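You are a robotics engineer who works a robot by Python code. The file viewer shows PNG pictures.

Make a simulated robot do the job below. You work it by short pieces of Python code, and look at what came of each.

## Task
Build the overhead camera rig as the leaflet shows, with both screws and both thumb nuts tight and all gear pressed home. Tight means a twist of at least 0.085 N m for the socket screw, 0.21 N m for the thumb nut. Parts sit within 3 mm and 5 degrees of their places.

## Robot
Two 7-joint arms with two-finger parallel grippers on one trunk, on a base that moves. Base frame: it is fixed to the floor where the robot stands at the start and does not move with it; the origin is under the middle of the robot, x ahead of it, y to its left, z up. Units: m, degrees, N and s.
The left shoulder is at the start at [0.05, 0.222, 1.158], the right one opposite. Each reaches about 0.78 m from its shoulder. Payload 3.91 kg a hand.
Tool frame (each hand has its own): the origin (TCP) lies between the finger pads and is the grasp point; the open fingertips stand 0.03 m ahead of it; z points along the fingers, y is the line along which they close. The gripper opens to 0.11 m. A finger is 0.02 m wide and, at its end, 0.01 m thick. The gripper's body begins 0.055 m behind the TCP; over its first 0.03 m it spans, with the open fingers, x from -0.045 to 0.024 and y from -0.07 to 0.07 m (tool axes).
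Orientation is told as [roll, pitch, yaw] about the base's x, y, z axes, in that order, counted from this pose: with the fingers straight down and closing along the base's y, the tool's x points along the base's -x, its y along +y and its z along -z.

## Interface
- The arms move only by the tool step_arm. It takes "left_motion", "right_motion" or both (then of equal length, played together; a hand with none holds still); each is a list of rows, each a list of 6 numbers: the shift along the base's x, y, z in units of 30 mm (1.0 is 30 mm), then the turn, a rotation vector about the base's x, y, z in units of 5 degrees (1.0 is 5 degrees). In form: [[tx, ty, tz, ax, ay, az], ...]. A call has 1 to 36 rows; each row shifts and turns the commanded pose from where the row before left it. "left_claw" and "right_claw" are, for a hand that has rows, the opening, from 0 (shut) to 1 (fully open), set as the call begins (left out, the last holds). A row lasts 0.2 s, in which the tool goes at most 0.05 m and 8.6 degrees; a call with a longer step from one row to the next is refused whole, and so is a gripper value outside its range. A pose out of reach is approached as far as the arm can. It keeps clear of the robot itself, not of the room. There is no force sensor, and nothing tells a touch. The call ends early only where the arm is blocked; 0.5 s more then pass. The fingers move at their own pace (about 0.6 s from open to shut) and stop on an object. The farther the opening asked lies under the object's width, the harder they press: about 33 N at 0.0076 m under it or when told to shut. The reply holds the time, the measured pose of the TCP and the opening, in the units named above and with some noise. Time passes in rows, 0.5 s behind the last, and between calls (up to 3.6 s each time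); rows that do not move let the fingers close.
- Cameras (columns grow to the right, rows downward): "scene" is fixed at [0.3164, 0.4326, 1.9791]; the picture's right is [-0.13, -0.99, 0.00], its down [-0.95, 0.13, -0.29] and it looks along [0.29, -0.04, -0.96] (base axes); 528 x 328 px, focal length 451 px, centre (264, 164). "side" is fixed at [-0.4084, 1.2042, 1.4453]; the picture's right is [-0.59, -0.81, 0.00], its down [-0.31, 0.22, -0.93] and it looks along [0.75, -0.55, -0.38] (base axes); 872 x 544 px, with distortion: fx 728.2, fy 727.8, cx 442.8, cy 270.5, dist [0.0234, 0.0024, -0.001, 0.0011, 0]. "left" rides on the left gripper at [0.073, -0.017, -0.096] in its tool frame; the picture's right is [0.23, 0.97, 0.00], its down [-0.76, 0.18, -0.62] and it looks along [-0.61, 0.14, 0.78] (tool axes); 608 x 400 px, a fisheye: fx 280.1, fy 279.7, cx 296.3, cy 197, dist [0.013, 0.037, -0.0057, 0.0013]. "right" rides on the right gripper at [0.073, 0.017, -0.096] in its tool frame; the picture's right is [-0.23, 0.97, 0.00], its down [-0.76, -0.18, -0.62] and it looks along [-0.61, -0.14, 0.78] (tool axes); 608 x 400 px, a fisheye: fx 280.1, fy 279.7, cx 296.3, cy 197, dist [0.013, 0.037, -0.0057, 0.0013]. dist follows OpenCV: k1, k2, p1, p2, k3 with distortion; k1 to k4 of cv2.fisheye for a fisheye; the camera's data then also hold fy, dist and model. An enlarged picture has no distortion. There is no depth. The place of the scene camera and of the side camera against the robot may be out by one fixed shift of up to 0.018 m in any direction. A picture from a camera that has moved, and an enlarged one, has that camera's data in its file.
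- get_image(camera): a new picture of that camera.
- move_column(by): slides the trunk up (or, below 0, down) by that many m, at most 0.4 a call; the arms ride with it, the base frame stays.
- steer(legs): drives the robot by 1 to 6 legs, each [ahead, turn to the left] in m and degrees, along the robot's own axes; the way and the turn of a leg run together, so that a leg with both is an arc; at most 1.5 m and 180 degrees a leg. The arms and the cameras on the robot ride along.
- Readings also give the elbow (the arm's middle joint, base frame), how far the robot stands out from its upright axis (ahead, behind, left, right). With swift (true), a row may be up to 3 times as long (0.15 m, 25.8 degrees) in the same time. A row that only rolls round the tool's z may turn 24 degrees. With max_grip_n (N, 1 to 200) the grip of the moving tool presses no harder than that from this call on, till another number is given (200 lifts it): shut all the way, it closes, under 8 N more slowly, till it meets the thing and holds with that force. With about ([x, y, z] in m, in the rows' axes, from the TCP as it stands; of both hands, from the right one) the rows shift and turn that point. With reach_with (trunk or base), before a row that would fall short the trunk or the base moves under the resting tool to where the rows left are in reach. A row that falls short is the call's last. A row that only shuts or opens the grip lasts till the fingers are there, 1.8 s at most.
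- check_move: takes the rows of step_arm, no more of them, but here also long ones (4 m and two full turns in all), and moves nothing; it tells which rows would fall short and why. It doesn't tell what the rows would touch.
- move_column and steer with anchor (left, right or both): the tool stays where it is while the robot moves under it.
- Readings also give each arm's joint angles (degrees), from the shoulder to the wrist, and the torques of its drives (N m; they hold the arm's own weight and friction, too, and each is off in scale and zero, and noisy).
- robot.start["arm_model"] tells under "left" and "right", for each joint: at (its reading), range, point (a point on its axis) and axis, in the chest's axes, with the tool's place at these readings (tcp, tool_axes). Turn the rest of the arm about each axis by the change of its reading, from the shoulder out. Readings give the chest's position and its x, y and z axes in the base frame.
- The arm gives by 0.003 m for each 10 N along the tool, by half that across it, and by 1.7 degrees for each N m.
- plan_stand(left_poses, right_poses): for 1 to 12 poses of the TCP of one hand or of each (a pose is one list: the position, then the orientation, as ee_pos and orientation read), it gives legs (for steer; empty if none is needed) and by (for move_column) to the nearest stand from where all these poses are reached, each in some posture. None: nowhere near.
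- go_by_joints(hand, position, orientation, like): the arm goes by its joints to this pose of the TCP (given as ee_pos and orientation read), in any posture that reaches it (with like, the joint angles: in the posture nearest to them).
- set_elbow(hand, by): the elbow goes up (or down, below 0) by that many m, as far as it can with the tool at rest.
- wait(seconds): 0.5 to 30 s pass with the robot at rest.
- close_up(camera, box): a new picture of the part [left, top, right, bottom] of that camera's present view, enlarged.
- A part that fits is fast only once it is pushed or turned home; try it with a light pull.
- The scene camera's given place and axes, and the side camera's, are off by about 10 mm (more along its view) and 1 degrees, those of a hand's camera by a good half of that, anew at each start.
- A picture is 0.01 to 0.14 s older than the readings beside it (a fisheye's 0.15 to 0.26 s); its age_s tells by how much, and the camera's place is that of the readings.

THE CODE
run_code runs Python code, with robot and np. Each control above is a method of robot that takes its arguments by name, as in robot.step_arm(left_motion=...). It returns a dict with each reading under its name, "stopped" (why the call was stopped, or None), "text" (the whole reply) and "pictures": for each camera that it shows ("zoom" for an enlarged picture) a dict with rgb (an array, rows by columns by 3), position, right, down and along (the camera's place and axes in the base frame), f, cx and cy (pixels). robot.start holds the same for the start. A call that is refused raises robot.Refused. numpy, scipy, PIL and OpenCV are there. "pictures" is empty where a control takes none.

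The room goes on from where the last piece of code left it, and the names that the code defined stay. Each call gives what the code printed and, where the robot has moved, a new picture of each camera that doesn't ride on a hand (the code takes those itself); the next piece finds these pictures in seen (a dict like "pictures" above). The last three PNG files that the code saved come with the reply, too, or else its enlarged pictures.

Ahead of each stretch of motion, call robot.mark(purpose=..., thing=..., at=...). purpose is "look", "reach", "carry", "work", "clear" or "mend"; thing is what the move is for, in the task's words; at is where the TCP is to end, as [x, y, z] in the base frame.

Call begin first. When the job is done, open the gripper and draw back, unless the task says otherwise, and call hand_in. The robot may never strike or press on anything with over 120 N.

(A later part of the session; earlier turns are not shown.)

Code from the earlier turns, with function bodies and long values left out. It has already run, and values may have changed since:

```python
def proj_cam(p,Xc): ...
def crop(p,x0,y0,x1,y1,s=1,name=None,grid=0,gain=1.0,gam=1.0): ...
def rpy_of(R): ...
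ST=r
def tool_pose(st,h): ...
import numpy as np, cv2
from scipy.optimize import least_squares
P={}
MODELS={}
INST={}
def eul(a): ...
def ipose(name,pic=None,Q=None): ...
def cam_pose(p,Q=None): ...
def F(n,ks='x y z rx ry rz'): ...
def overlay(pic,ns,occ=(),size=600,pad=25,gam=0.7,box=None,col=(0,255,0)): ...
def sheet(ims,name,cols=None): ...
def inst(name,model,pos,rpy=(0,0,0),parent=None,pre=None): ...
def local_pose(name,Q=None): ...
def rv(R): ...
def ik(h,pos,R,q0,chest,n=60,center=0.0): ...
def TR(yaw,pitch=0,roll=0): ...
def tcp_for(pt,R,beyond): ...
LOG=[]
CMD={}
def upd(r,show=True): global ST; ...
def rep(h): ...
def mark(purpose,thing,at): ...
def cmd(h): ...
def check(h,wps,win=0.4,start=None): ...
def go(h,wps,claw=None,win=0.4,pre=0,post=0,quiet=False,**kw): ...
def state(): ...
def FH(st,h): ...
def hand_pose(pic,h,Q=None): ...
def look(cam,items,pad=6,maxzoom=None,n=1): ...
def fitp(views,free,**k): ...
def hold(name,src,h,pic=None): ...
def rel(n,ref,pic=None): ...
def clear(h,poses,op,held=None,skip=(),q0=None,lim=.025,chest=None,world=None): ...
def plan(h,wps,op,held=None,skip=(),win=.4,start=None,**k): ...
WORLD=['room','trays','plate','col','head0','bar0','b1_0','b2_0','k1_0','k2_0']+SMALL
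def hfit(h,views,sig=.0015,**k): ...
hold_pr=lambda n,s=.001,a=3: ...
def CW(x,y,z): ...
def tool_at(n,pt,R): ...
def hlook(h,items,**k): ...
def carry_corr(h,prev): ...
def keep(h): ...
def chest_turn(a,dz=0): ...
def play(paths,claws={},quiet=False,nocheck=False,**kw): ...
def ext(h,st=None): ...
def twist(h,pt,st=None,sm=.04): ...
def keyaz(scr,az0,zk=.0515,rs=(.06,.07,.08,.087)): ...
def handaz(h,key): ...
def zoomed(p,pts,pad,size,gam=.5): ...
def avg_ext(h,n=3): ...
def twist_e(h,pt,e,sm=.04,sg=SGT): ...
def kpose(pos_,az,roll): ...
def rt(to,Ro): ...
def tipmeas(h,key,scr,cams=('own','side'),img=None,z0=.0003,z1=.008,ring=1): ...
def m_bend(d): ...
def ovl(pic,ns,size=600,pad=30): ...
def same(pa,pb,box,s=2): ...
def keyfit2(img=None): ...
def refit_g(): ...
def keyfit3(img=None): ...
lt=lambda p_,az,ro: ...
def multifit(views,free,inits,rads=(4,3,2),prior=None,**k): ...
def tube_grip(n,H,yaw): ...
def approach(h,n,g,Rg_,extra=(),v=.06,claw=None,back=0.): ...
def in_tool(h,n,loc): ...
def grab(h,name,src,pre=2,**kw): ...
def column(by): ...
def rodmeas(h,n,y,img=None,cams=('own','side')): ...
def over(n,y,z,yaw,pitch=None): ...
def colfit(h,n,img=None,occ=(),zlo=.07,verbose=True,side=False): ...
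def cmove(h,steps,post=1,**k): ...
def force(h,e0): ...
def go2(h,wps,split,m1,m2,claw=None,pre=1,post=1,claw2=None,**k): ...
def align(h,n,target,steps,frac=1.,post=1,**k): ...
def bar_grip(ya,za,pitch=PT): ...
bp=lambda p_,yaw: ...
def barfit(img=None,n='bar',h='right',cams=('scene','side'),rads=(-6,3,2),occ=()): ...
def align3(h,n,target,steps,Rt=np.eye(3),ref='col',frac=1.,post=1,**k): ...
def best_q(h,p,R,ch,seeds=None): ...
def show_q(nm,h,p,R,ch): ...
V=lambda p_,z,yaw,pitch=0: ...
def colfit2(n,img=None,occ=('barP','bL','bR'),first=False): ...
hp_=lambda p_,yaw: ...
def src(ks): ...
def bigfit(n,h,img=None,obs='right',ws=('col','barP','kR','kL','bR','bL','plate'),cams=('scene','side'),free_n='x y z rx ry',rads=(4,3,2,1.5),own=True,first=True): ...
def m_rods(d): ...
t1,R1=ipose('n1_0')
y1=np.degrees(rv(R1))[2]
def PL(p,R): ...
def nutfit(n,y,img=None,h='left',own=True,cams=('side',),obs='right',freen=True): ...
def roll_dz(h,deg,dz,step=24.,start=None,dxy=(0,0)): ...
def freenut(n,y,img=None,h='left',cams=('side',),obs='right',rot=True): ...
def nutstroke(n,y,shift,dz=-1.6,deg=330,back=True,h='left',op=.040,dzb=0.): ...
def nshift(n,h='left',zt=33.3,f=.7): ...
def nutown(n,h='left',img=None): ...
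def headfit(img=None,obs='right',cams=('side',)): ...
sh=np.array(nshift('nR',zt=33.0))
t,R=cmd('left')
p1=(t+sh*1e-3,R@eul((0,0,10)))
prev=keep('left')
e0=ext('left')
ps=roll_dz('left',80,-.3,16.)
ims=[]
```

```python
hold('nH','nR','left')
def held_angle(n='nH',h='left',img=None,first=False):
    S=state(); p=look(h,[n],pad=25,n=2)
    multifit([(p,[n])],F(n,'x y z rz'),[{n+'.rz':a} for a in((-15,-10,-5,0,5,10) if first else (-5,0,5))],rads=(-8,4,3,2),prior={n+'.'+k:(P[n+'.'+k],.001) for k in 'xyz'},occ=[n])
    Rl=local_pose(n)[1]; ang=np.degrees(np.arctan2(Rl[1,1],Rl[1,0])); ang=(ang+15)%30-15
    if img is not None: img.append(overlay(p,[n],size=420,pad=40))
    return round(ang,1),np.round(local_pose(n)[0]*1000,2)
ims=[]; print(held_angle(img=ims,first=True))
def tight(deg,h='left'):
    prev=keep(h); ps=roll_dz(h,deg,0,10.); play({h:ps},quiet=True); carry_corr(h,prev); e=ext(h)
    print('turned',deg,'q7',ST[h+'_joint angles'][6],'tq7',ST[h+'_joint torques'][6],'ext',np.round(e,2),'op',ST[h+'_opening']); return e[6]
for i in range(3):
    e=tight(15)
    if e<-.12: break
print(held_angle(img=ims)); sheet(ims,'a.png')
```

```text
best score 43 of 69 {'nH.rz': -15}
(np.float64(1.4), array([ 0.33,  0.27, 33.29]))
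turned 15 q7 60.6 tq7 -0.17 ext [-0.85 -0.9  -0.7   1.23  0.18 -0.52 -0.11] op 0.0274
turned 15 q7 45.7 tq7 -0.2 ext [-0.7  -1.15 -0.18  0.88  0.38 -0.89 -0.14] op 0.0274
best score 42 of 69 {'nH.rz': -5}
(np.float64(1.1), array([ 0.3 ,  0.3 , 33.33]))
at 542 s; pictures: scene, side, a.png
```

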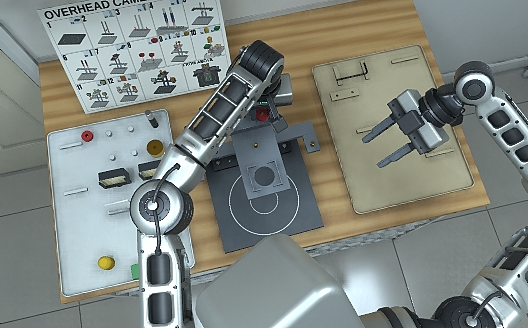

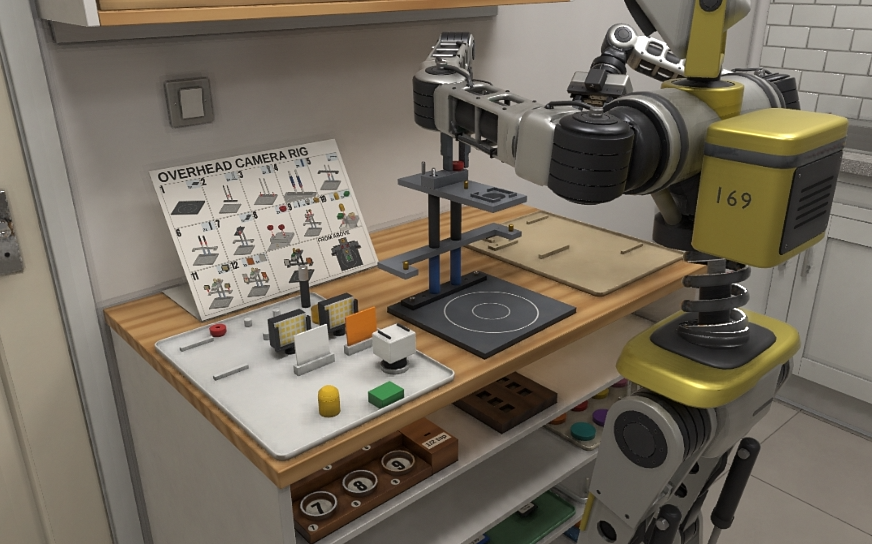

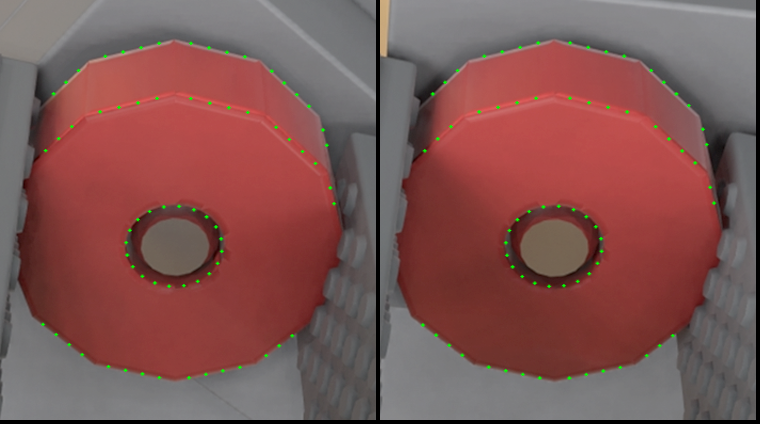

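```python
for d in(20,15,15,10):
    e=tight(d)
    if e<-.33: break
ims=[]; print(held_angle(img=ims)); sheet(ims,'a.png')
```

```text
turned 20 q7 25.7 tq7 -0.19 ext [-0.84 -1.51  0.05  1.07  0.55 -0.85 -0.13] op 0.0274
turned 15 q7 11.2 tq7 -0.26 ext [-0.55 -0.26 -0.03  1.08  0.54 -0.99 -0.19] op 0.0274
turned 15 q7 -3.5 tq7 -0.27 ext [-0.52 -0.99 -0.49  1.11  0.73 -1.58 -0.2 ] op 0.0274
turned 10 q7 -13.8 tq7 -0.32 ext [-0.81 -0.65  0.17  1.25  0.74 -0.82 -0.25] op 0.0274
best score 45 of 70 {'nH.rz': 5}
(np.float64(1.0), array([ 0.19,  0.31, 33.36]))
at 545 s; pictures: scene, side, a.png
```

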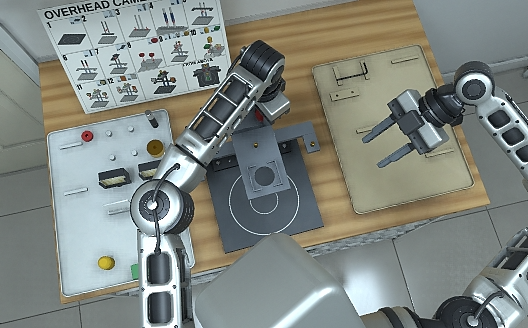

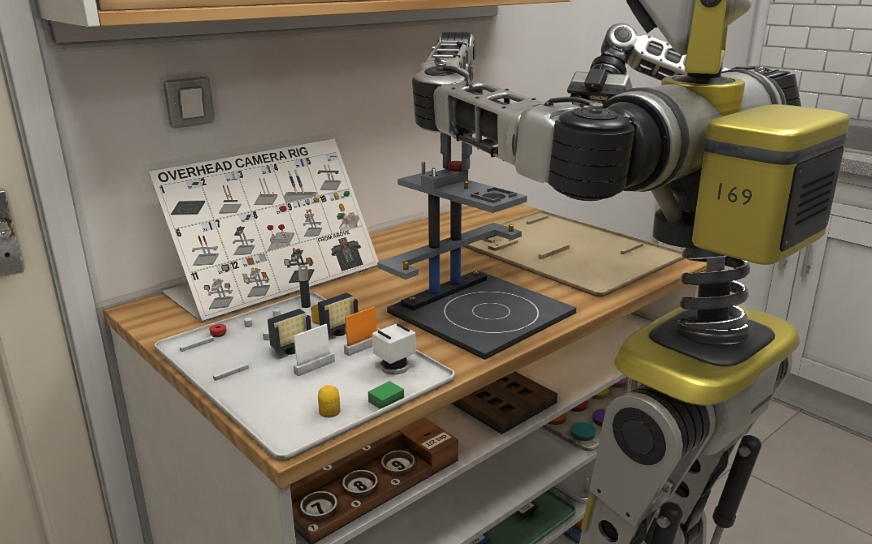

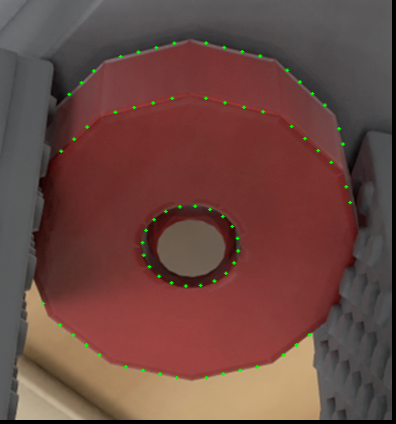

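```python
for d in(30,25,15):
    e=tight(d)
    if e<-.37: break
ims=[]; print(held_angle(img=ims)); headfit(ims); sheet(ims,'a.png')
```

```text
turned 30 q7 -43.8 tq7 -0.38 ext [-1.92 -0.6  -0.43 -0.1   0.44 -0.99 -0.31] op 0.028
turned 25 q7 -68.2 tq7 -0.46 ext [-1.75 -0.01 -0.4   0.62  0.41 -1.01 -0.39] op 0.028
best score 40 of 72 {'nH.rz': -5}
(np.float64(0.5), array([ 0.25,  0.29, 33.14]))
head (array([  0.3489,  -0.0971, 216.7661]), array([ 0.2443, -0.0016,  0.0883]))
at 547 s; pictures: scene, side, a.png
```

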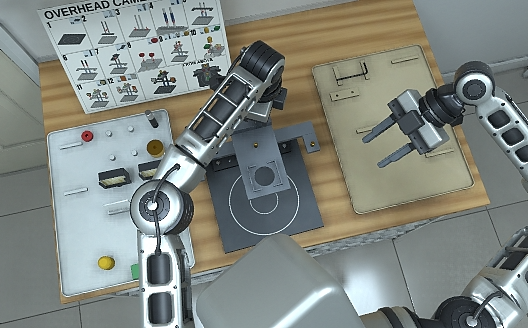

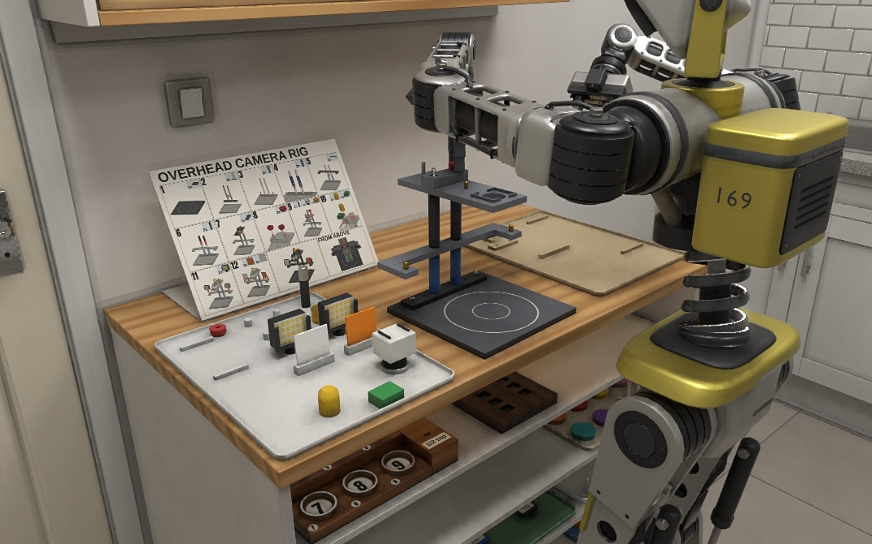

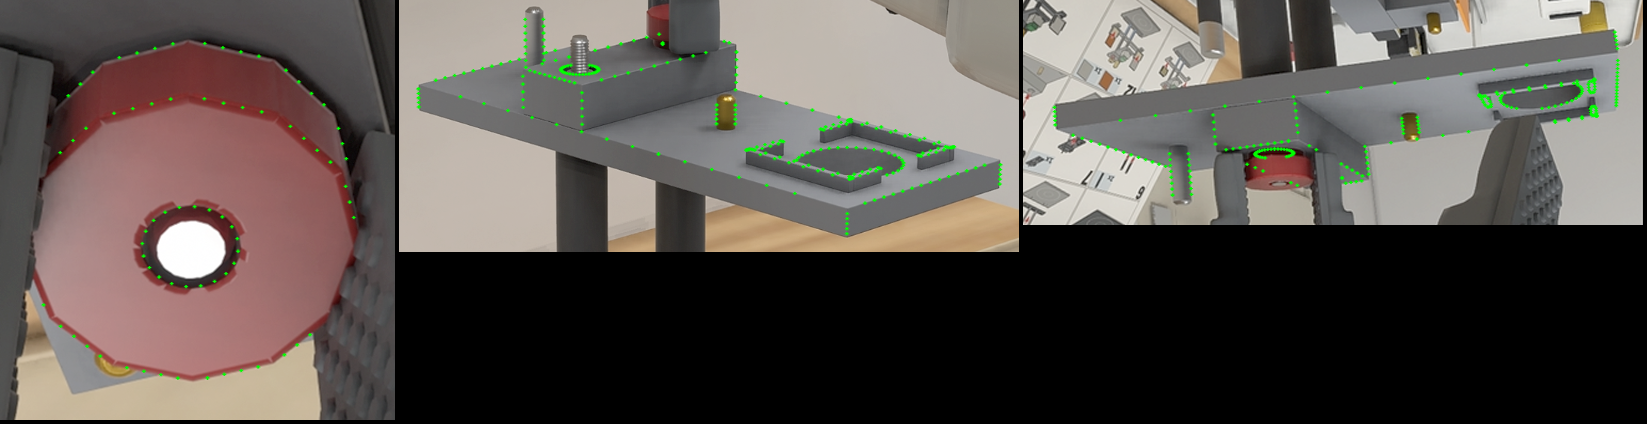

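```python
for n in('mic0','cw0','camera0','batt0','wind0','lL0','white0'):
    m=INST[n]['model']; print(n,m,np.round(ipose(n)[0],4),np.round(np.degrees(rv(ipose(n)[1])),1),{k.split(':')[1]:round(float(v)*1000,1) for k,v in P.items() if k.startswith(m+':')})
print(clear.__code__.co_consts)
inst('nRP','nut',(0,-.03,.2488),parent='col'); inst('nLP','nut',(0,.03,.2488),parent='col')
inst('micF',INST['mic0']['model'],(-.056,0,.229),parent='col'); inst('cwF',INST['cw0']['model'],(.06,0,.229),parent='col')
inst('camF',INST['camera0']['model'],(-.125,0,.229-.027),parent='col'); inst('battF',INST['batt0']['model'],(-.125,0,.2675),parent='col'); inst('windF',INST['wind0']['model'],(-.056,0,.284),parent='col')
inst('lLF',INST['lL0']['model'],(-.046,.144,.107),parent='col'); inst('lRF',INST['lL0']['model'],(-.046,-.144,.107),parent='col')
FIN=['room','col','barP','headP','nRP','nLP','micF','cwF','camF','battF','windF']
yc=8.3
tasks={'n1':(tcp_for(t1+[0,0,.005],TR(y1+30,15),.03),TR(y1+30,15)),'nutL':(CW(0,.03,.283),TR(0)),'nutLtilt':(CW(-.008,.03,.305),TR(0,15)),
 'mic':(ipose('mic0')[0]+[0,0,.085],TR(yc)),'micP':(CW(-.056,0,.335),TR(yc)),'cw':(ipose('cw0')[0]+[0,0,.034],TR(yc)),'cwP':(CW(.06,0,.3),TR(yc)),
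 'cam':(ipose('camera0')[0]+[0,0,.07],TR(yc)),'camP':(CW(-.125,0,.31),TR(yc)),'batt':(ipose('batt0')[0]+[0,0,.037],TR(yc)),'battP':(CW(-.125,0,.32),TR(yc)),
 'wind':(ipose('wind0')[0]+[0,0,.04],TR(yc)),'windP':(CW(-.056,0,.36),TR(yc)),'lLP':(CW(-.042,.144,.18),TR(yc)),'lRP':(CW(-.042,-.144,.18),TR(yc)),'fRP':(CW(-.055,-.144,.27),TR(yc))}
for a in(-20,-28,-36):
    print('turn',a); chh=chest_turn(a)
    for k,(p_,R_) in tasks.items():
        q,e,er,pts=ik('left',p_,R_,[80,30,-80,70,85,-85,0],chh,n=100)
        print('  %-9s'%k,np.round(q).astype(int),'err %.3f %.1f'%(e,er),'elbow',np.round(pts[3],2))
        if k in('lRP',): clear('left',[(p_,R_)],.07,q0=q,chest=chh,world=FIN,lim=.06)
```

```text
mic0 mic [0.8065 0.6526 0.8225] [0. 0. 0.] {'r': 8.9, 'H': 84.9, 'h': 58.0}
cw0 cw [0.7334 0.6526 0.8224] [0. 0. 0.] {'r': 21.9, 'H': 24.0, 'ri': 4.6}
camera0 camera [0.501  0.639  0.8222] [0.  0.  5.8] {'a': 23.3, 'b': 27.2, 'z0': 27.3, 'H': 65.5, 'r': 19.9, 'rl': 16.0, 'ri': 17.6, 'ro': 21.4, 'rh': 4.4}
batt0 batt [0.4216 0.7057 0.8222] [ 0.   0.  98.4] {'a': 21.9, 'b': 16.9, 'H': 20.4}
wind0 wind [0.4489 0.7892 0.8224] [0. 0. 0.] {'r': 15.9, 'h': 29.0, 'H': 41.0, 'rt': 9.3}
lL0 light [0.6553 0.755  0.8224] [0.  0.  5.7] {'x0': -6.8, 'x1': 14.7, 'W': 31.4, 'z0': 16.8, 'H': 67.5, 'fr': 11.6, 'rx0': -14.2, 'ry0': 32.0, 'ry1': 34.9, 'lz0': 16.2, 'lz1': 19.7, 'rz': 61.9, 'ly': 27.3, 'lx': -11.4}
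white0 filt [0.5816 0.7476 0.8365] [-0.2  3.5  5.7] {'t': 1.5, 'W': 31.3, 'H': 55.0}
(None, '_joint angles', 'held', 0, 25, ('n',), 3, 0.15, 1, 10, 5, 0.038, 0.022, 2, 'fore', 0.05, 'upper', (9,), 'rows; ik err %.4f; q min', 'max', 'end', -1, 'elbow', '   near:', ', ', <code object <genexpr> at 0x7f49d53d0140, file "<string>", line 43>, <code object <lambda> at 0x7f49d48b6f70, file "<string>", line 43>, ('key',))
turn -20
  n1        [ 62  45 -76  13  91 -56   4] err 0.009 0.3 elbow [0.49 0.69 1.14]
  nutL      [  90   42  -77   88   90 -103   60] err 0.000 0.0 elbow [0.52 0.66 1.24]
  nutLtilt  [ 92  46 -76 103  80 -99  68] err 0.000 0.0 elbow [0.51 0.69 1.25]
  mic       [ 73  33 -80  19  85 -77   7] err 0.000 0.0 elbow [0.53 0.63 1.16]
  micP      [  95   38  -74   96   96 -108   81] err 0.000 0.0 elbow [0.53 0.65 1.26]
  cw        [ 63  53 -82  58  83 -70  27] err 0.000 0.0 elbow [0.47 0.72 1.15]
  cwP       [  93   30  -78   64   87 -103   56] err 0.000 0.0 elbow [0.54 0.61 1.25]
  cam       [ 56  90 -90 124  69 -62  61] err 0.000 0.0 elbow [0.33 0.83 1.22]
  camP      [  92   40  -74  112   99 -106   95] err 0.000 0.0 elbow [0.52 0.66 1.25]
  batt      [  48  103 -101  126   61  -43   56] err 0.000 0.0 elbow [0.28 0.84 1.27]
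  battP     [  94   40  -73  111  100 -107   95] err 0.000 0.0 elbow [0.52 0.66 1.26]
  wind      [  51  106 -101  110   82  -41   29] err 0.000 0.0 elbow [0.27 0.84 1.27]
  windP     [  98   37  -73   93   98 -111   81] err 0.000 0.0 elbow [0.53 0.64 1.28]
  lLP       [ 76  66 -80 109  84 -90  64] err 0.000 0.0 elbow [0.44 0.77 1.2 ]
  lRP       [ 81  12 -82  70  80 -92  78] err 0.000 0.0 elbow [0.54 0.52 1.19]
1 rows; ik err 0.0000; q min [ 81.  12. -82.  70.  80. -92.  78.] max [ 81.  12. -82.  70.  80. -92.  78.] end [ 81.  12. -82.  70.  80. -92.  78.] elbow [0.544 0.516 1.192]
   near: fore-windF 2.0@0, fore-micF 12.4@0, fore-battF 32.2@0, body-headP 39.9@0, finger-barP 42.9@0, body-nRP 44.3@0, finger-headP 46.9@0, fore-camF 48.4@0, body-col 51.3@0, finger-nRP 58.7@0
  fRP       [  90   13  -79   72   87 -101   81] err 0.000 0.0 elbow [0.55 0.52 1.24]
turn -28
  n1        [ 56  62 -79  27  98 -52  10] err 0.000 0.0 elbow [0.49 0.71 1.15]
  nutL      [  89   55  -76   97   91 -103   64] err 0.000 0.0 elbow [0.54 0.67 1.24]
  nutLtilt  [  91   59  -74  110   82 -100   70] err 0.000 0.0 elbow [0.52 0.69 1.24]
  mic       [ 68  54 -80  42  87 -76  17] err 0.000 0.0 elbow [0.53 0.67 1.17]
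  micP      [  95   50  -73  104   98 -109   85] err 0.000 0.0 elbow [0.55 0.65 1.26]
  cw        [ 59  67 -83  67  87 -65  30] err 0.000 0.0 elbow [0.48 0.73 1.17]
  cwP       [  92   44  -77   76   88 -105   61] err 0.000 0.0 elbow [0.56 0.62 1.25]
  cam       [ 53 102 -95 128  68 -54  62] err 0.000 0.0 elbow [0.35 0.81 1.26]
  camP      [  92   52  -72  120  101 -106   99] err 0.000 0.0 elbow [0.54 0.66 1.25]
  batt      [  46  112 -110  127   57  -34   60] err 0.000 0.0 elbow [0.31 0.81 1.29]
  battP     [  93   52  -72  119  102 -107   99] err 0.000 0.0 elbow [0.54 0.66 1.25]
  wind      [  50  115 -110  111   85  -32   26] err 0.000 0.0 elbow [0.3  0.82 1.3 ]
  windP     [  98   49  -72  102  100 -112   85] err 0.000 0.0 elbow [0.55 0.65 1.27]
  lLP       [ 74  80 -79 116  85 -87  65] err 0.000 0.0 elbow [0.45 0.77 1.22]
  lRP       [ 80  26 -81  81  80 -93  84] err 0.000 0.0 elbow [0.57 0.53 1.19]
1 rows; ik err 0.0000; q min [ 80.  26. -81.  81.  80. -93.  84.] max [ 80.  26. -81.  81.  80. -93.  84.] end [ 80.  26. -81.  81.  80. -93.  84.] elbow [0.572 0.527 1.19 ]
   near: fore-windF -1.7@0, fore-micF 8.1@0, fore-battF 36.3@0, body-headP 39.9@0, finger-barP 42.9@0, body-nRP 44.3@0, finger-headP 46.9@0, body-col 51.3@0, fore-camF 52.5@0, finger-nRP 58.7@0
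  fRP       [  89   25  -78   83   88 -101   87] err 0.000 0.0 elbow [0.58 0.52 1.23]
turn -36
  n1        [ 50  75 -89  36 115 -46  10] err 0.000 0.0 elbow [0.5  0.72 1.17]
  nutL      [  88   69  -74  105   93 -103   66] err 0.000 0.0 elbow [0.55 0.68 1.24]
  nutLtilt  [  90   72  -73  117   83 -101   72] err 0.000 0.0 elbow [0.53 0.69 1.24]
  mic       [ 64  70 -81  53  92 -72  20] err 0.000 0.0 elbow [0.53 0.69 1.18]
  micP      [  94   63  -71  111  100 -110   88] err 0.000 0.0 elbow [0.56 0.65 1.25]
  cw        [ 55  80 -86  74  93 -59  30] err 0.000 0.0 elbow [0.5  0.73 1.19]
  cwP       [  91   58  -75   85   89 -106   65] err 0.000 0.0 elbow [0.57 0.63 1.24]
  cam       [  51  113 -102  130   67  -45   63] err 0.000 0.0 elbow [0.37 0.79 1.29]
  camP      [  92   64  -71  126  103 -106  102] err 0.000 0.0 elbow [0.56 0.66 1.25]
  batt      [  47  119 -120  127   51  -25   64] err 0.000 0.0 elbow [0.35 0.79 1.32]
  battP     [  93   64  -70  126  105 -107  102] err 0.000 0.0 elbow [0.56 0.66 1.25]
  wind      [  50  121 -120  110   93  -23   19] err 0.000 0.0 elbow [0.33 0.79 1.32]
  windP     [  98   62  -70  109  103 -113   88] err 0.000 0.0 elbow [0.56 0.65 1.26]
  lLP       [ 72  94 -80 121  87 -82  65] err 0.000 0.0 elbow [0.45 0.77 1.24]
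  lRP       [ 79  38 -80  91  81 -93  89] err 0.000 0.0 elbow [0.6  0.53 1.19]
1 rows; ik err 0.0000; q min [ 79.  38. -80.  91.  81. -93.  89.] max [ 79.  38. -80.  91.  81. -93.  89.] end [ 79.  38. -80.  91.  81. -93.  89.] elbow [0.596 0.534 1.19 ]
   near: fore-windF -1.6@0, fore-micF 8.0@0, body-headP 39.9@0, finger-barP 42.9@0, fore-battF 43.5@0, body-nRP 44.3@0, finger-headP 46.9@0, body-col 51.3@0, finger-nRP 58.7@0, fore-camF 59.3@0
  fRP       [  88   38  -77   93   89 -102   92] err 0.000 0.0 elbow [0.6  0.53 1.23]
at 547 s; pictures: none, as the robot has not moved
```

```python
for n in('nRP',):
    if n not in WORLD: WORLD.append(n)
tc,Rc=cmd('left'); print(rpy_of(Rc))
Rg=TR(y1+30,16); g=tcp_for(t1+[0,0,.0055],Rg,.03)
w=[(tc+[0,0,.035],Rc,.1,41),(tc+[.0,.16,.02],TR(-50,4),.22,41),(np.array([.69,.75,1.02]),Rg,.22,41)]
plan('left',w,.042); check('left',w)
chh=chest_turn(-27)
for p_ in(w[-1][0],g-Rg[:,2]*.045,g):
    q,e,er,pts=ik('left',p_,Rg,[70,45,-80,60,85,-70,20],chh,n=100); print(np.round(q),round(e,4),np.round(pts[3],2))
q,e,er,pts=ik('right',*cmd('right'),ST['right_joint angles'],chh,n=100); print(np.round(q),round(e,4),np.round(pts[3],2))
```

```text
[   0.    0. -114.]
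21 rows; ik err 0.0000; q min [  83.   -4.  -84.   47.   74. -101.  -69.] max [ 98.  48. -81.  76.  91. -77.  44.] end [ 83.  48. -84.  72.  74. -77.  44.] elbow [0.362 0.793 1.209]
   near: finger-nRP 4.9@0, finger-headP 6.1@0, finger-col 14.3@0
21 rows; every row is in reach
    0 [ 95.  -3. -83.  48.  90. -98. -69.] err 0.0000 elbow [0.471 0.559 1.264]
    4 [  97.    5.  -81.   55.   91. -100.  -52.] err 0.0000 elbow [0.467 0.601 1.274]
    8 [ 95.  19. -81.  65.  91. -99. -23.] err 0.0000 elbow [0.45  0.671 1.264]
    12 [ 92.  33. -82.  73.  87. -93.   3.] err 0.0000 elbow [0.417 0.735 1.245]
    16 [ 87.  43. -83.  76.  79. -84.  27.] err 0.0000 elbow [0.38  0.778 1.223]
    20 [ 83.  48. -84.  72.  74. -77.  44.] err 0.0000 elbow [0.362 0.793 1.209]
[ 71.  96. -79.  96.  79. -71.  49.] 0.0 [0.37 0.81 1.24]
[ 59.  72. -80.  47.  90. -55.  22.] 0.0 [0.46 0.75 1.18]
[ 55.  61. -77.  29.  95. -52.  11.] 0.0 [0.49 0.72 1.15]
[  81.   21.  -62.   72.  119. -101.  -72.] 0.0 [ 0.35 -0.07  1.2 ]
at 547 s; pictures: scene, side
```

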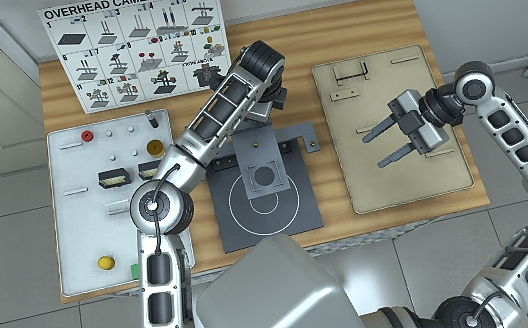

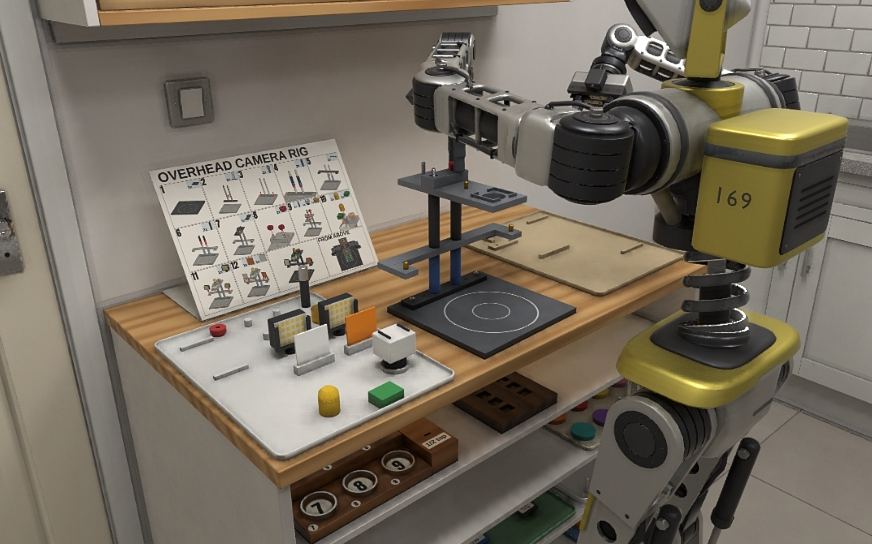

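```python
go2('left',w,4,('clear','thumb nut',w[0][0]),('reach','thumb nut',g),claw=.042,pre=1,post=0)
print('released baseline',np.round(ext('left'),2))
ims=[]; headfit(ims,cams=('scene',))
r=robot.steer(legs=[[0,-27]],anchor='both'); upd(r); print(r['text'])
rep('left'); rep('right')
sheet(ims,'a.png')
```

```text
t=552.2 left [0.6884, 0.7496, 1.0204] [-0.2, -15.8, 25.5] op=0.0418 q=[83.3, 47.8, -84.5, 71.4, 74.9, -77.4, 43.6] tq=[14.41, -0.12, 5.34, 0.05, 0.01, 0.11, -0.06] chest=[0.1491, 0.3364, 1.2339]
   meas-cmd mm [-1.6 -0.4  0.4] deg [-0.26  0.1  -0.14]
released baseline [-0.01 -0.49 -0.02 -0.11 -0.15 -0.06  0.05]
head (array([  0.5246,  -0.1785, 216.827 ]), array([0.268 , 0.0002, 0.0543]))
t: 556.8
left_ee_pos: [0.6872, 0.7534, 1.0213]
left_orientation: [0.0, -16.1, 25.8]
left_opening: 0.0418
left_joint angles: [74.2, 95.9, -81.3, 96.2, 78.7, -71.9, 48.7]
left_joint torques: [4.71, 3.2, 5.79, -0.32, -0.04, 0.21, -0.1]
left_elbow: [0.3653, 0.8131, 1.2406]
right_ee_pos: [0.5649, 0.1546, 1.1623]
right_orientation: [0.5, -45.1, 110.5]
right_opening: 0.0457
right_joint angles: [81.2, 19.6, -61.1, 69.4, 118.4, -102.2, -72.3]
right_joint torques: [15.13, -0.15, 4.86, 1.0, 0.62, 0.06, -0.07]
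right_elbow: [0.3595, -0.0658, 1.2002]
trunk travel left (down, up): [-0.475, 0.007]
robot x, y, heading: [0.1528, 0.338, -20.1]
stands out: [0.6, 0.293, 0.621, 0.38]
chest position: [0.1491, 0.3364, 1.2343]
chest axes: [[0.9394, -0.3429, 0.0], [0.3429, 0.9394, -0.0001], [0.0, 0.0001, 1.0]]
t=556.8 left [0.6872, 0.7534, 1.0213] [0.0, -16.1, 25.8] op=0.0418 q=[74.2, 95.9, -81.3, 96.2, 78.7, -71.9, 48.7] tq=[4.71, 3.2, 5.79, -0.32, -0.04, 0.21, -0.1] chest=[0.1491, 0.3364, 1.2343]
   meas-cmd mm [-2.8  3.4  1.3] deg [ 0.04 -0.09  0.21]
t=556.8 right [0.5649, 0.1546, 1.1623] [0.5, -45.1, 110.5] op=0.0457 q=[81.2, 19.6, -61.1, 69.4, 118.4, -102.2, -72.3] tq=[15.13, -0.15, 4.86, 1.0, 0.62, 0.06, -0.07] chest=[0.1491, 0.3364, 1.2343]
   meas-cmd mm [4.9 4.6 2.3] deg [-0.03  0.37  0.85]
at 557 s; pictures: scene, side, a.png
```

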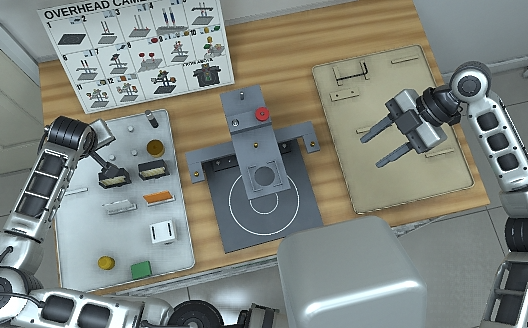

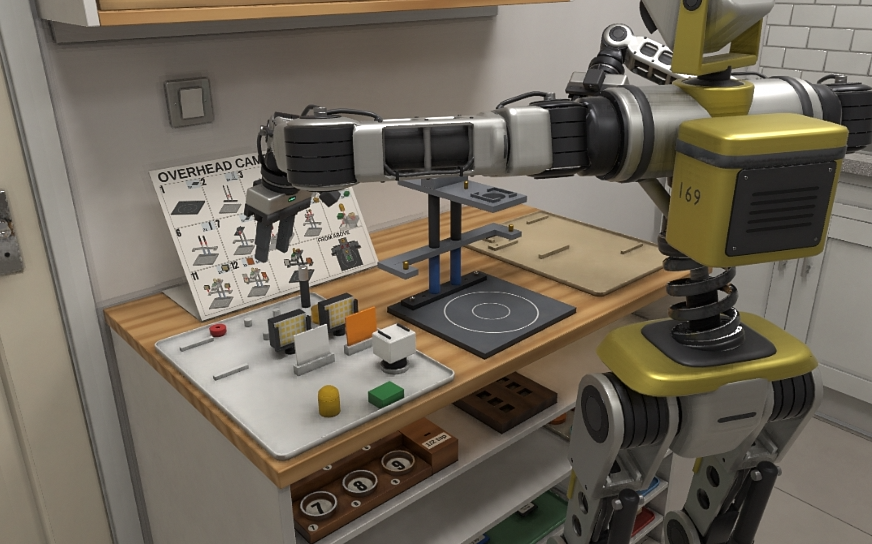

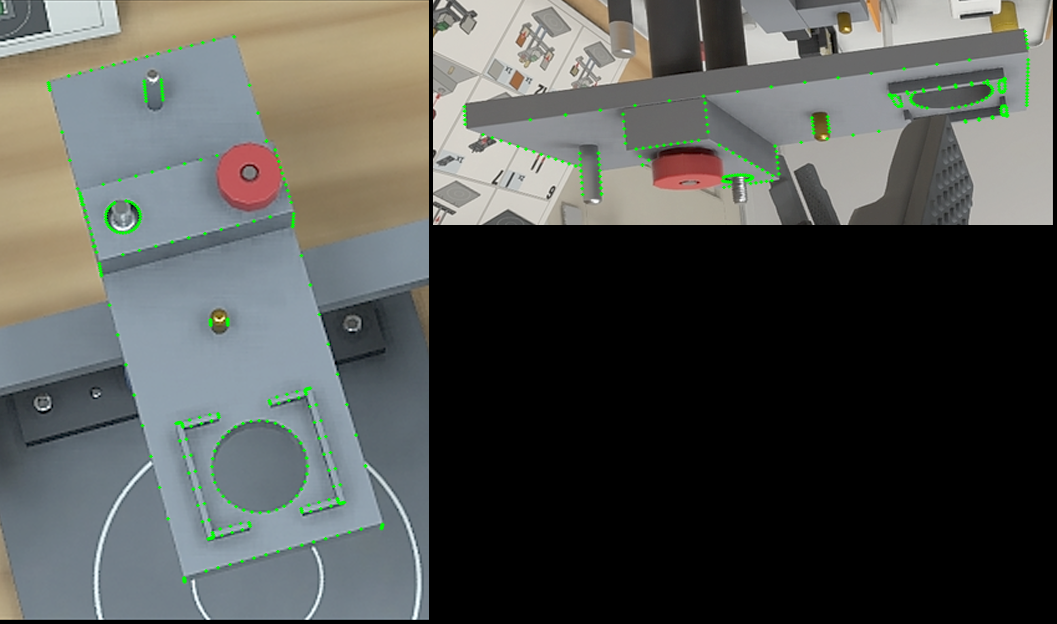

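```python
for h in('left','right'): CMD[h]=(tool_pose(ST,h)[0],CMD[h][1])
ps=look('side',['n1_0'],pad=10,n=2); im0=overlay(ps,['n1_0'],size=400)
w=[(g-Rg[:,2]*.085,Rg,.2,41),(g-Rg[:,2]*.045,Rg,.1,41)]
plan('left',w,.042)
go('left',w,post=2)
wp,im=approach('left','n1_0',g,Rg)
print(np.round(wp[0]-cmd('left')[0],4)); sheet([im0,im],'a.png')
```

```text
8 rows; ik err 0.0000; q min [ 64.  72. -87.  47.  79. -71.  22.] max [ 74.  95. -82.  94.  93. -53.  48.] end [ 64.  72. -87.  47.  93. -53.  22.] elbow [0.463 0.752 1.186]
   near: 
t=559.1 left [0.773, 0.8264, 0.9007] [0.0, -16.1, 25.8] op=0.0418 q=[62.3, 71.9, -84.5, 47.4, 91.7, -53.9, 22.5] tq=[7.91, 6.51, 3.71, -0.77, 0.0, 0.31, -0.04] chest=[0.1491, 0.3363, 1.2343]
   meas-cmd mm [-1.67  0.95  0.78] deg [ 0.04 -0.09  0.21]
hand-cmd [-1.16  0.28  0.05]
[ 0.0123  0.0051 -0.0433]
at 559 s; pictures: scene, side, a.png
```

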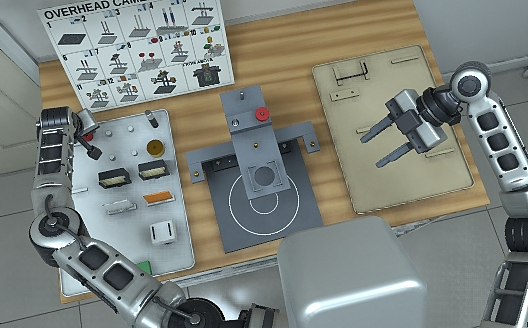

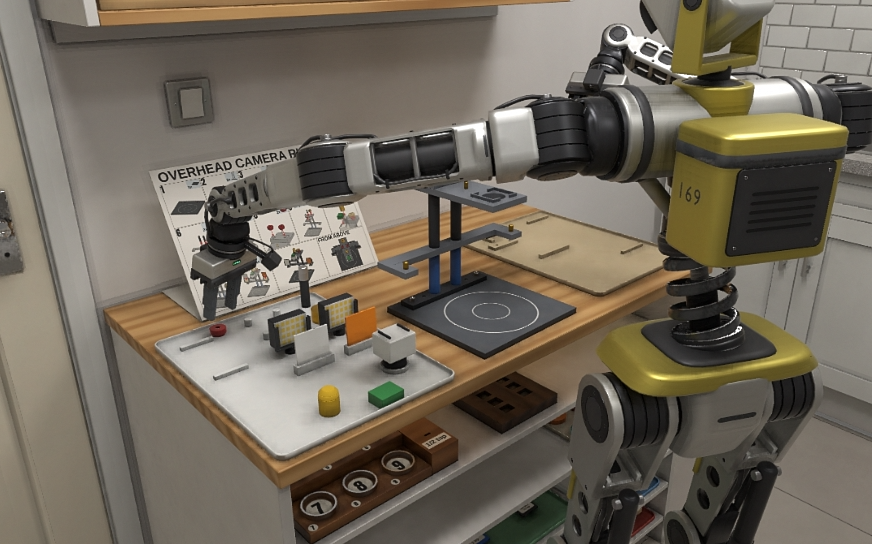

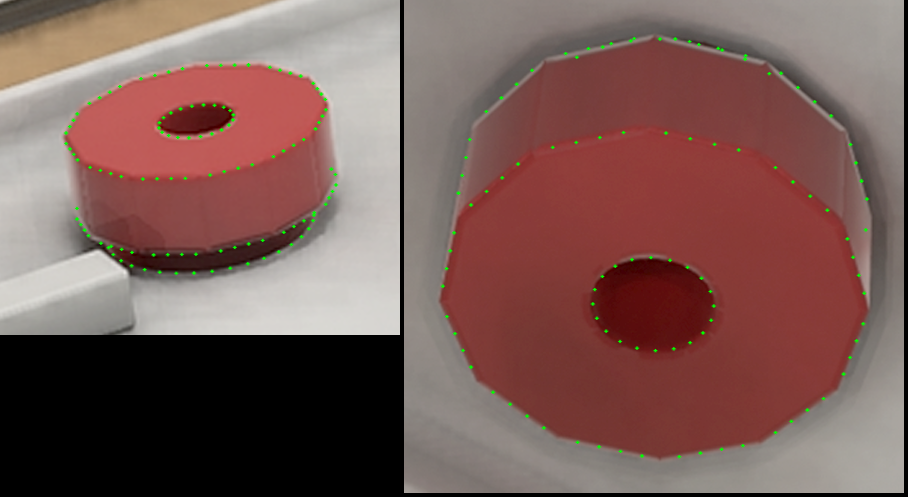

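```python
prev=keep('left'); go('left',[wp],post=2); carry_corr('left',prev)
S=state(); p=hlook('left',['n1_0'],pad=30,n=2); hfit('left',[(p,['n1_0'])],rads=(-6,3,2),verbose=False)
d=in_tool('left','n1_0',(0,0,.0055)); print(d)
if abs(d[1])<2.5 and abs(d[0])<2.5 and abs(d[2]-30)<2:
    grab('left','n1','n1_0',pre=1)
    S=state(); p=hlook('left',['n1'],pad=30,n=2); P['n1.y']=0.
    fitp([(p,['n1'])],F('n1'),rads=(-6,3,2),prior=hold_pr('n1',.001,1)); print(local_pose('n1')[0]*1000, np.round(ipose('n1')[1][:,2],4))
    sheet([overlay(p,['n1'],size=500,pad=60)],'a.png')
    tc,Rc=cmd('left'); Rt=TR(98,16); top=tool_at('n1',CW(0,.03,.270),Rt)-[.001,.001,.001]
    w=[(tc+[-.012,-.005,.06],Rc,.15,41),(np.array([.73,.70,1.07]),TR(55,16),.22,41),(np.array([.69,.53,1.165]),TR(85,16),.22,41),(top+[0,0,.025],Rt,.2,41),(top,Rt,.05,41)]
    plan('left',w,.029,held='n1'); check('left',w)
```

```text
t=560.8 left [0.7848, 0.8282, 0.8627] [0.5, -15.9, 25.9] op=0.0418 q=[58.4, 60.9, -82.0, 28.7, 96.5, -52.1, 12.7] tq=[6.46, 3.28, 1.03, -1.13, 0.07, 0.86, -0.06] chest=[0.1468, 0.3345, 1.2335]
   meas-cmd mm [-2.21 -2.33  6.08] deg [0.44 0.18 0.6 ]
hand-cmd [-2.05 -2.58  6.93]
[-0.0983  1.8184 37.2002]
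at 561 s; pictures: scene, side, 2148_zoom.png, 2149_zoom.png
```

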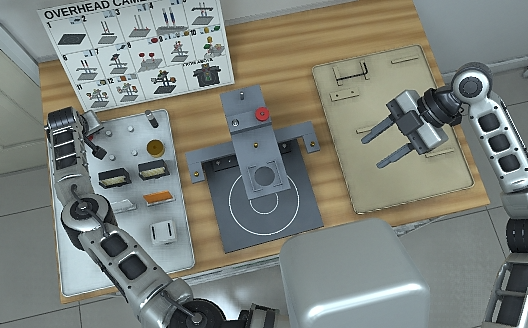

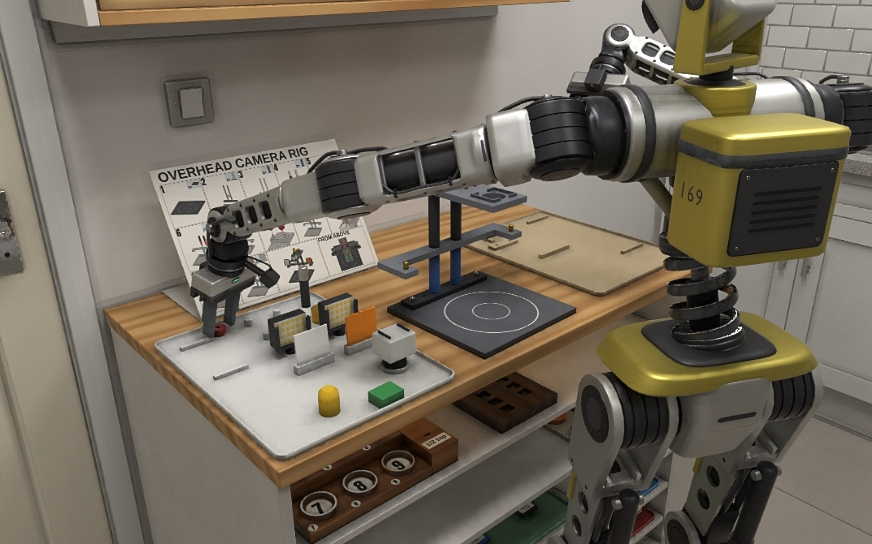

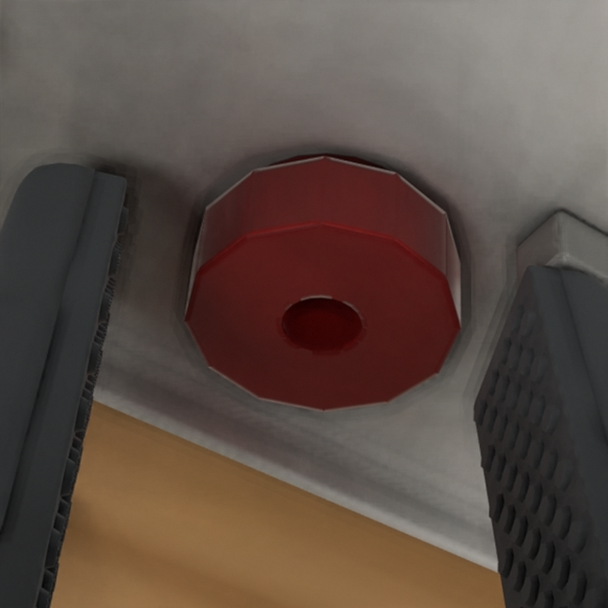

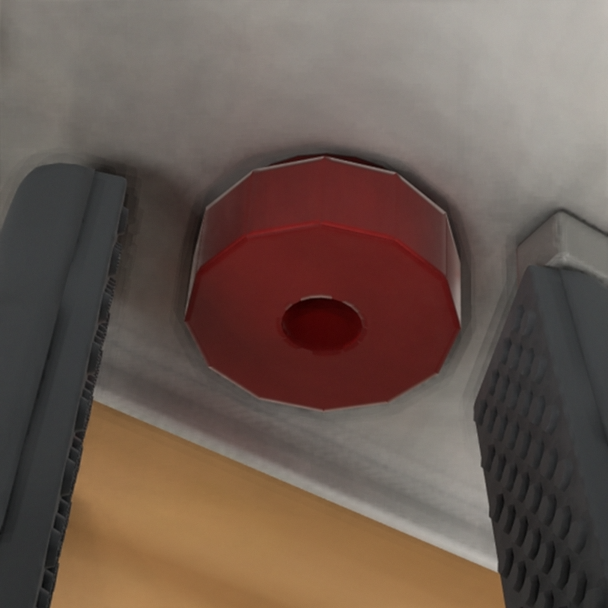

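```python
print(np.round(ext('left'),2), force('left',np.zeros(7)))
p=look('left',['n1_0'],pad=90,n=2); ps=look('side',['n1_0'],pad=45,n=2)
a=crop(p,0,0,p['rgb'].shape[1],p['rgb'].shape[0],1.4,gam=.7,grid=50)['rgb']; b=crop(ps,0,0,ps['rgb'].shape[1],ps['rgb'].shape[0],1.0,gam=.8,grid=50)['rgb']
print(p['rgb'].shape,ps['rgb'].shape); sheet([a,b],'a.png')
```

```text
[-3.49 -3.22 -1.24  0.27  0.03  0.69  0.05] [  7.4   3.  -14.9]
(608, 608, 3) (545, 872, 3)
at 561 s; pictures: a.png
```

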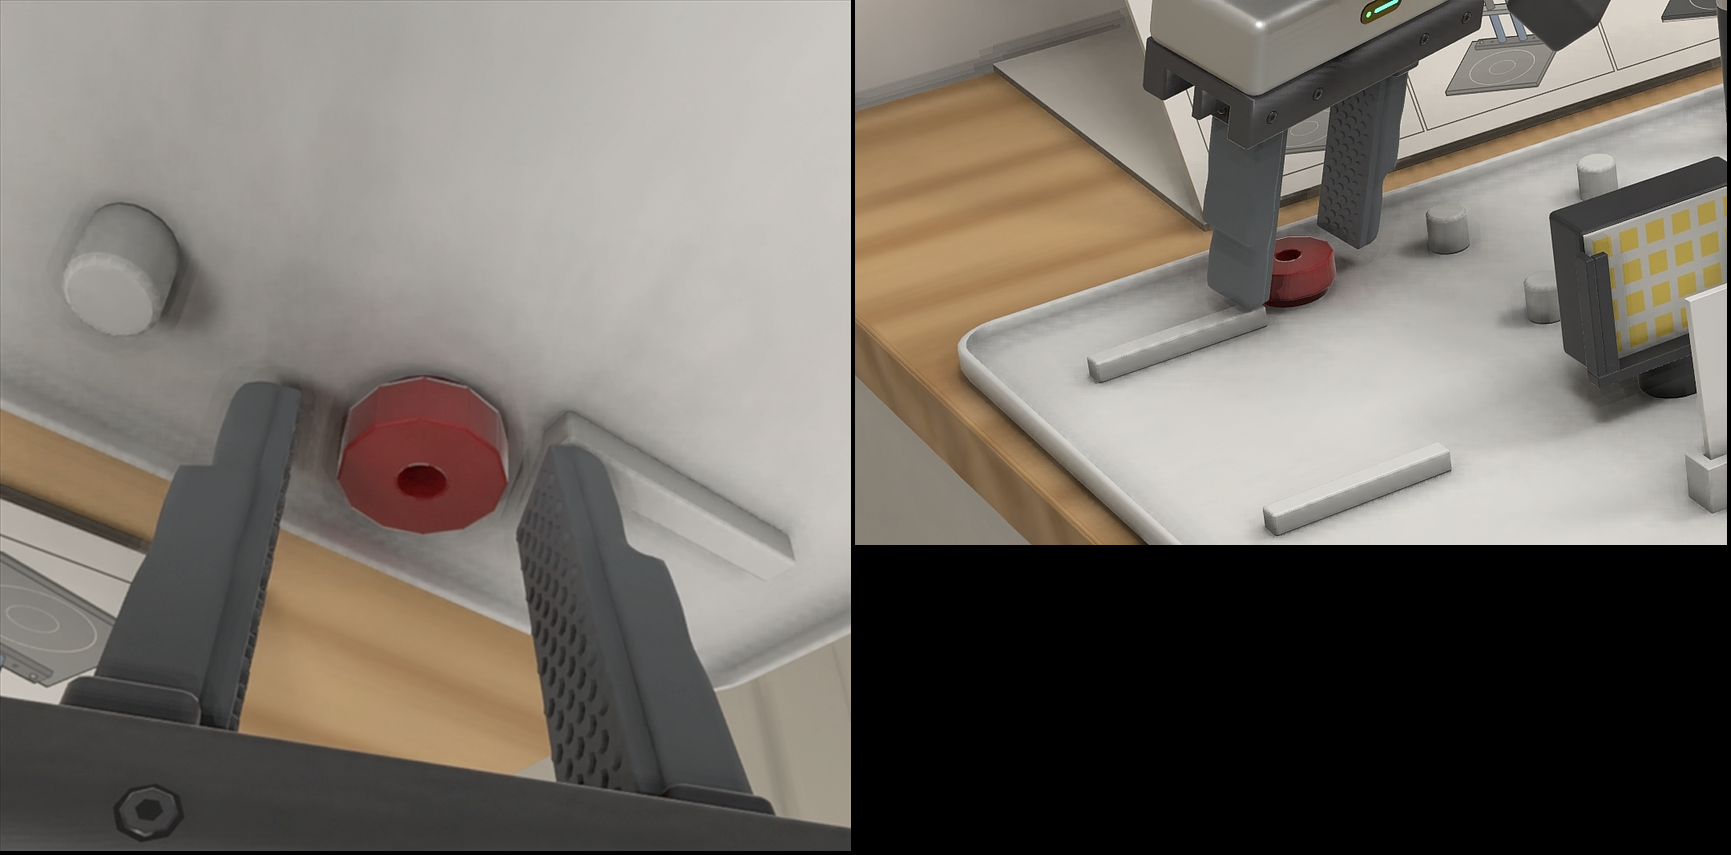

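```python
def on_z(p,u,v,z):
    o,Rc_=cam_pose(p)[:2]
    f=lambda x: (iproj_pt(p,np.array([x[0],x[1],z]))-[u,v])
    return np.r_[least_squares(f,t1[:2]).x,z]
inst('pt','rods',(0,0,0))
def iproj_pt(p,X):
    o,Rc_=cam_pose(p)[:2]; Xc=(X-o)@Rc_
    return np.array(proj_cam(p,Xc[None]))[0]
print(iproj_pt(p,t1+[0,0,.0139])*1.4, iproj_pt(ps,t1+[0,0,.0139])+[855,0])
for z in(.006,.008):
    print(z,[np.round((on_z(p,u/1.4,v/1.4,.8224+z)-t1)*1000,1) for u,v in((570,413),(793,560),(765,578),(548,440))],[np.round((on_z(ps,u-855,v,.8224+z)-t1)*1000,1) for u,v in((1266,311),(1098,363),(1089,355))])
print([np.round((on_z(ps,u-855,v,.8224)-t1)*1000,1) for u,v in((1266,325),(1098,381))], np.round((on_z(p,122/1.4,292/1.4,.8224+.014)-t1)*1000,1))
```

```text
[422.0605 480.9273] [1288.4235  255.9681]
0.006 [array([-23.4,  13. ,   6.1]), array([-25.9,  76.4,   6.1]), array([-18.6,  77.8,   6.1]), array([-16.4,  14.9,   6.1])] [array([-19.9,  16.1,   6.1]), array([-22.6,  74. ,   6.1]), array([-15.2,  74.6,   6.1])]
0.008 [array([-24.6,  11.5,   8.1]), array([-27. ,  73.8,   8.1]), array([-19.9,  75.1,   8.1]), array([-17.8,  13.4,   8.1])] [array([-23.8,  17.2,   8.1]), array([-26.4,  74.9,   8.1]), array([-19.1,  75.6,   8.1])]
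[array([-18.4,  16.3,   0.1]), array([-23.5,  75.1,   0.1])] [ -1.9 -57.   14.1]
at 561 s; pictures: none, as the robot has not moved
```

```python
def m_ris(d): return [('box',-.025,-.016,.0125,.076,0,.007,'')]
MODELS['ris']=m_ris; inst('ris','ris',t1); WORLD.append('ris')
tc,Rc=cmd('left'); Rg=TR(y1,18); g=tcp_for(t1+[0,0,.006],Rg,.03)
off=np.array([.0012,0,-.001])
w=[(tc+[0,0,.012],Rc,.05,41),(g+off+[0,0,.012],Rg,.05,41),(g+off,Rg,.03,41)]
plan('left',w,.040); check('left',w)
```

```text
9 rows; ik err 0.0048; q min [ 56.  51. -81.   3.  98. -56. -43.] max [ 58.  62. -71.  28. 109. -52.   9.] end [ 58.  51. -71.   3. 109. -56. -43.] elbow [0.509 0.673 1.132]
   near: finger-ris -1.8@0, finger-trays 1.9@8, finger-n1_0 4.7@0, finger-room 7.7@8
9 rows; every row is in reach
    0 [ 58.  59. -81.  24.  98. -52.   9.] err 0.0000 elbow [0.491 0.706 1.147]
    1 [ 58.  60. -81.  27.  98. -52.   9.] err 0.0000 elbow [0.488 0.712 1.151]
    2 [ 58.  62. -80.  28.  99. -52.   3.] err 0.0000 elbow [0.485 0.717 1.153]
    3 [ 57.  62. -78.  27. 102. -52.  -9.] err 0.0000 elbow [0.483 0.718 1.152]
    4 [ 56.  61. -76.  24. 105. -53. -21.] err 0.0000 elbow [0.483 0.716 1.149]
    5 [ 56.  59. -74.  19. 108. -54. -31.] err 0.0000 elbow [0.488 0.709 1.145]
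    6 [ 56.  57. -72.  14. 109. -55. -37.] err 0.0000 elbow [0.495 0.698 1.139]
    7 [ 56.  55. -72.  10. 109. -55. -39.] err 0.0009 elbow [0.499 0.69  1.135]
    8 [ 58.  51. -71.   3. 109. -56. -43.] err 0.0048 elbow [0.509 0.673 1.132]
at 561 s; pictures: scene, side
```

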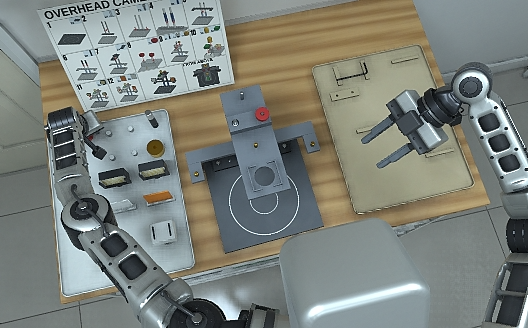

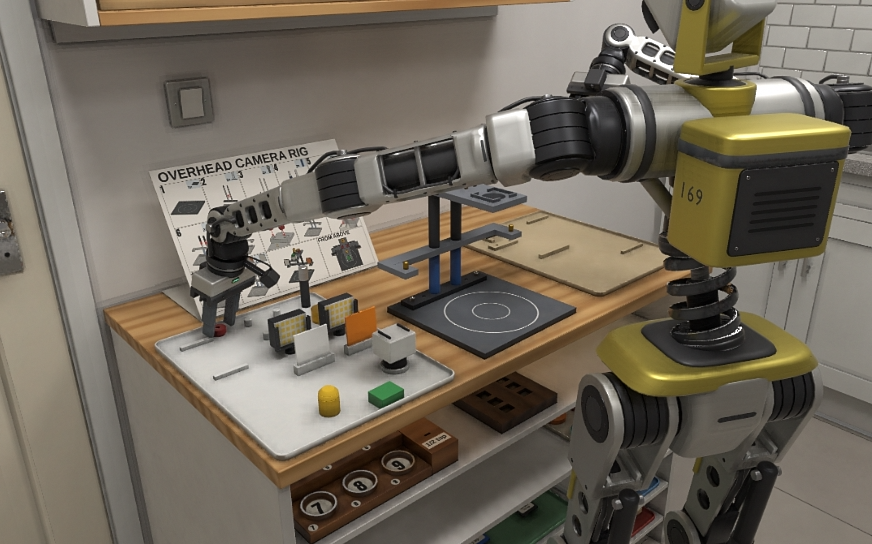

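```python
Rg=TR(y1,25); g=tcp_for(t1+[0,0,.007],Rg,.03)
off=np.array([.0012,0.0005,-.001])
w=[(tc+[0,0,.012],Rc,.05,41),(g+off+[0,0,.012],Rg,.05,41),(g+off,Rg,.03,41)]
plan('left',w,.040)
mark('mend','thumb nut',g)
prev=keep('left'); go('left',w,post=2)
S=state(); p=hlook('left',['n1_0'],pad=40,n=2); hfit('left',[(p,['n1_0'])],rads=(-8,4,3,2),verbose=False)
d=in_tool('left','n1_0',(0,0,.007)); print(d, force('left',np.zeros(7)))
sheet([overlay(p,['n1_0','ris'],size=700,pad=60)],'a.png')
```

```text
10 rows; ik err 0.0000; q min [ 47.  59. -81.  24.  98. -52. -32.] max [ 58.  68. -71.  36. 114. -43.   9.] end [ 47.  66. -71.  32. 114. -43. -32.] elbow [0.46  0.739 1.146]
   near: finger-ris -2.1@0, finger-trays 1.7@9, finger-n1_0 4.7@0, finger-room 7.5@9, cam-lL0 24.7@9
t=563.3 left [0.7809, 0.8354, 0.8558] [0.1, -24.9, -4.1] op=0.0417 q=[48.1, 67.5, -74.7, 34.9, 115.0, -41.4, -29.8] tq=[8.04, 9.35, 2.83, -1.03, 0.18, 0.29, -0.04] chest=[0.148, 0.336, 1.2344]
   meas-cmd mm [-0.98 -0.45  0.28] deg [0.1  0.09 0.35]
hand-cmd [-0.86  0.52 -0.47]
[-0.3839 -1.1719 28.5529] [-0.6 -1.2  1.1]
at 563 s; pictures: scene, side, a.png
```

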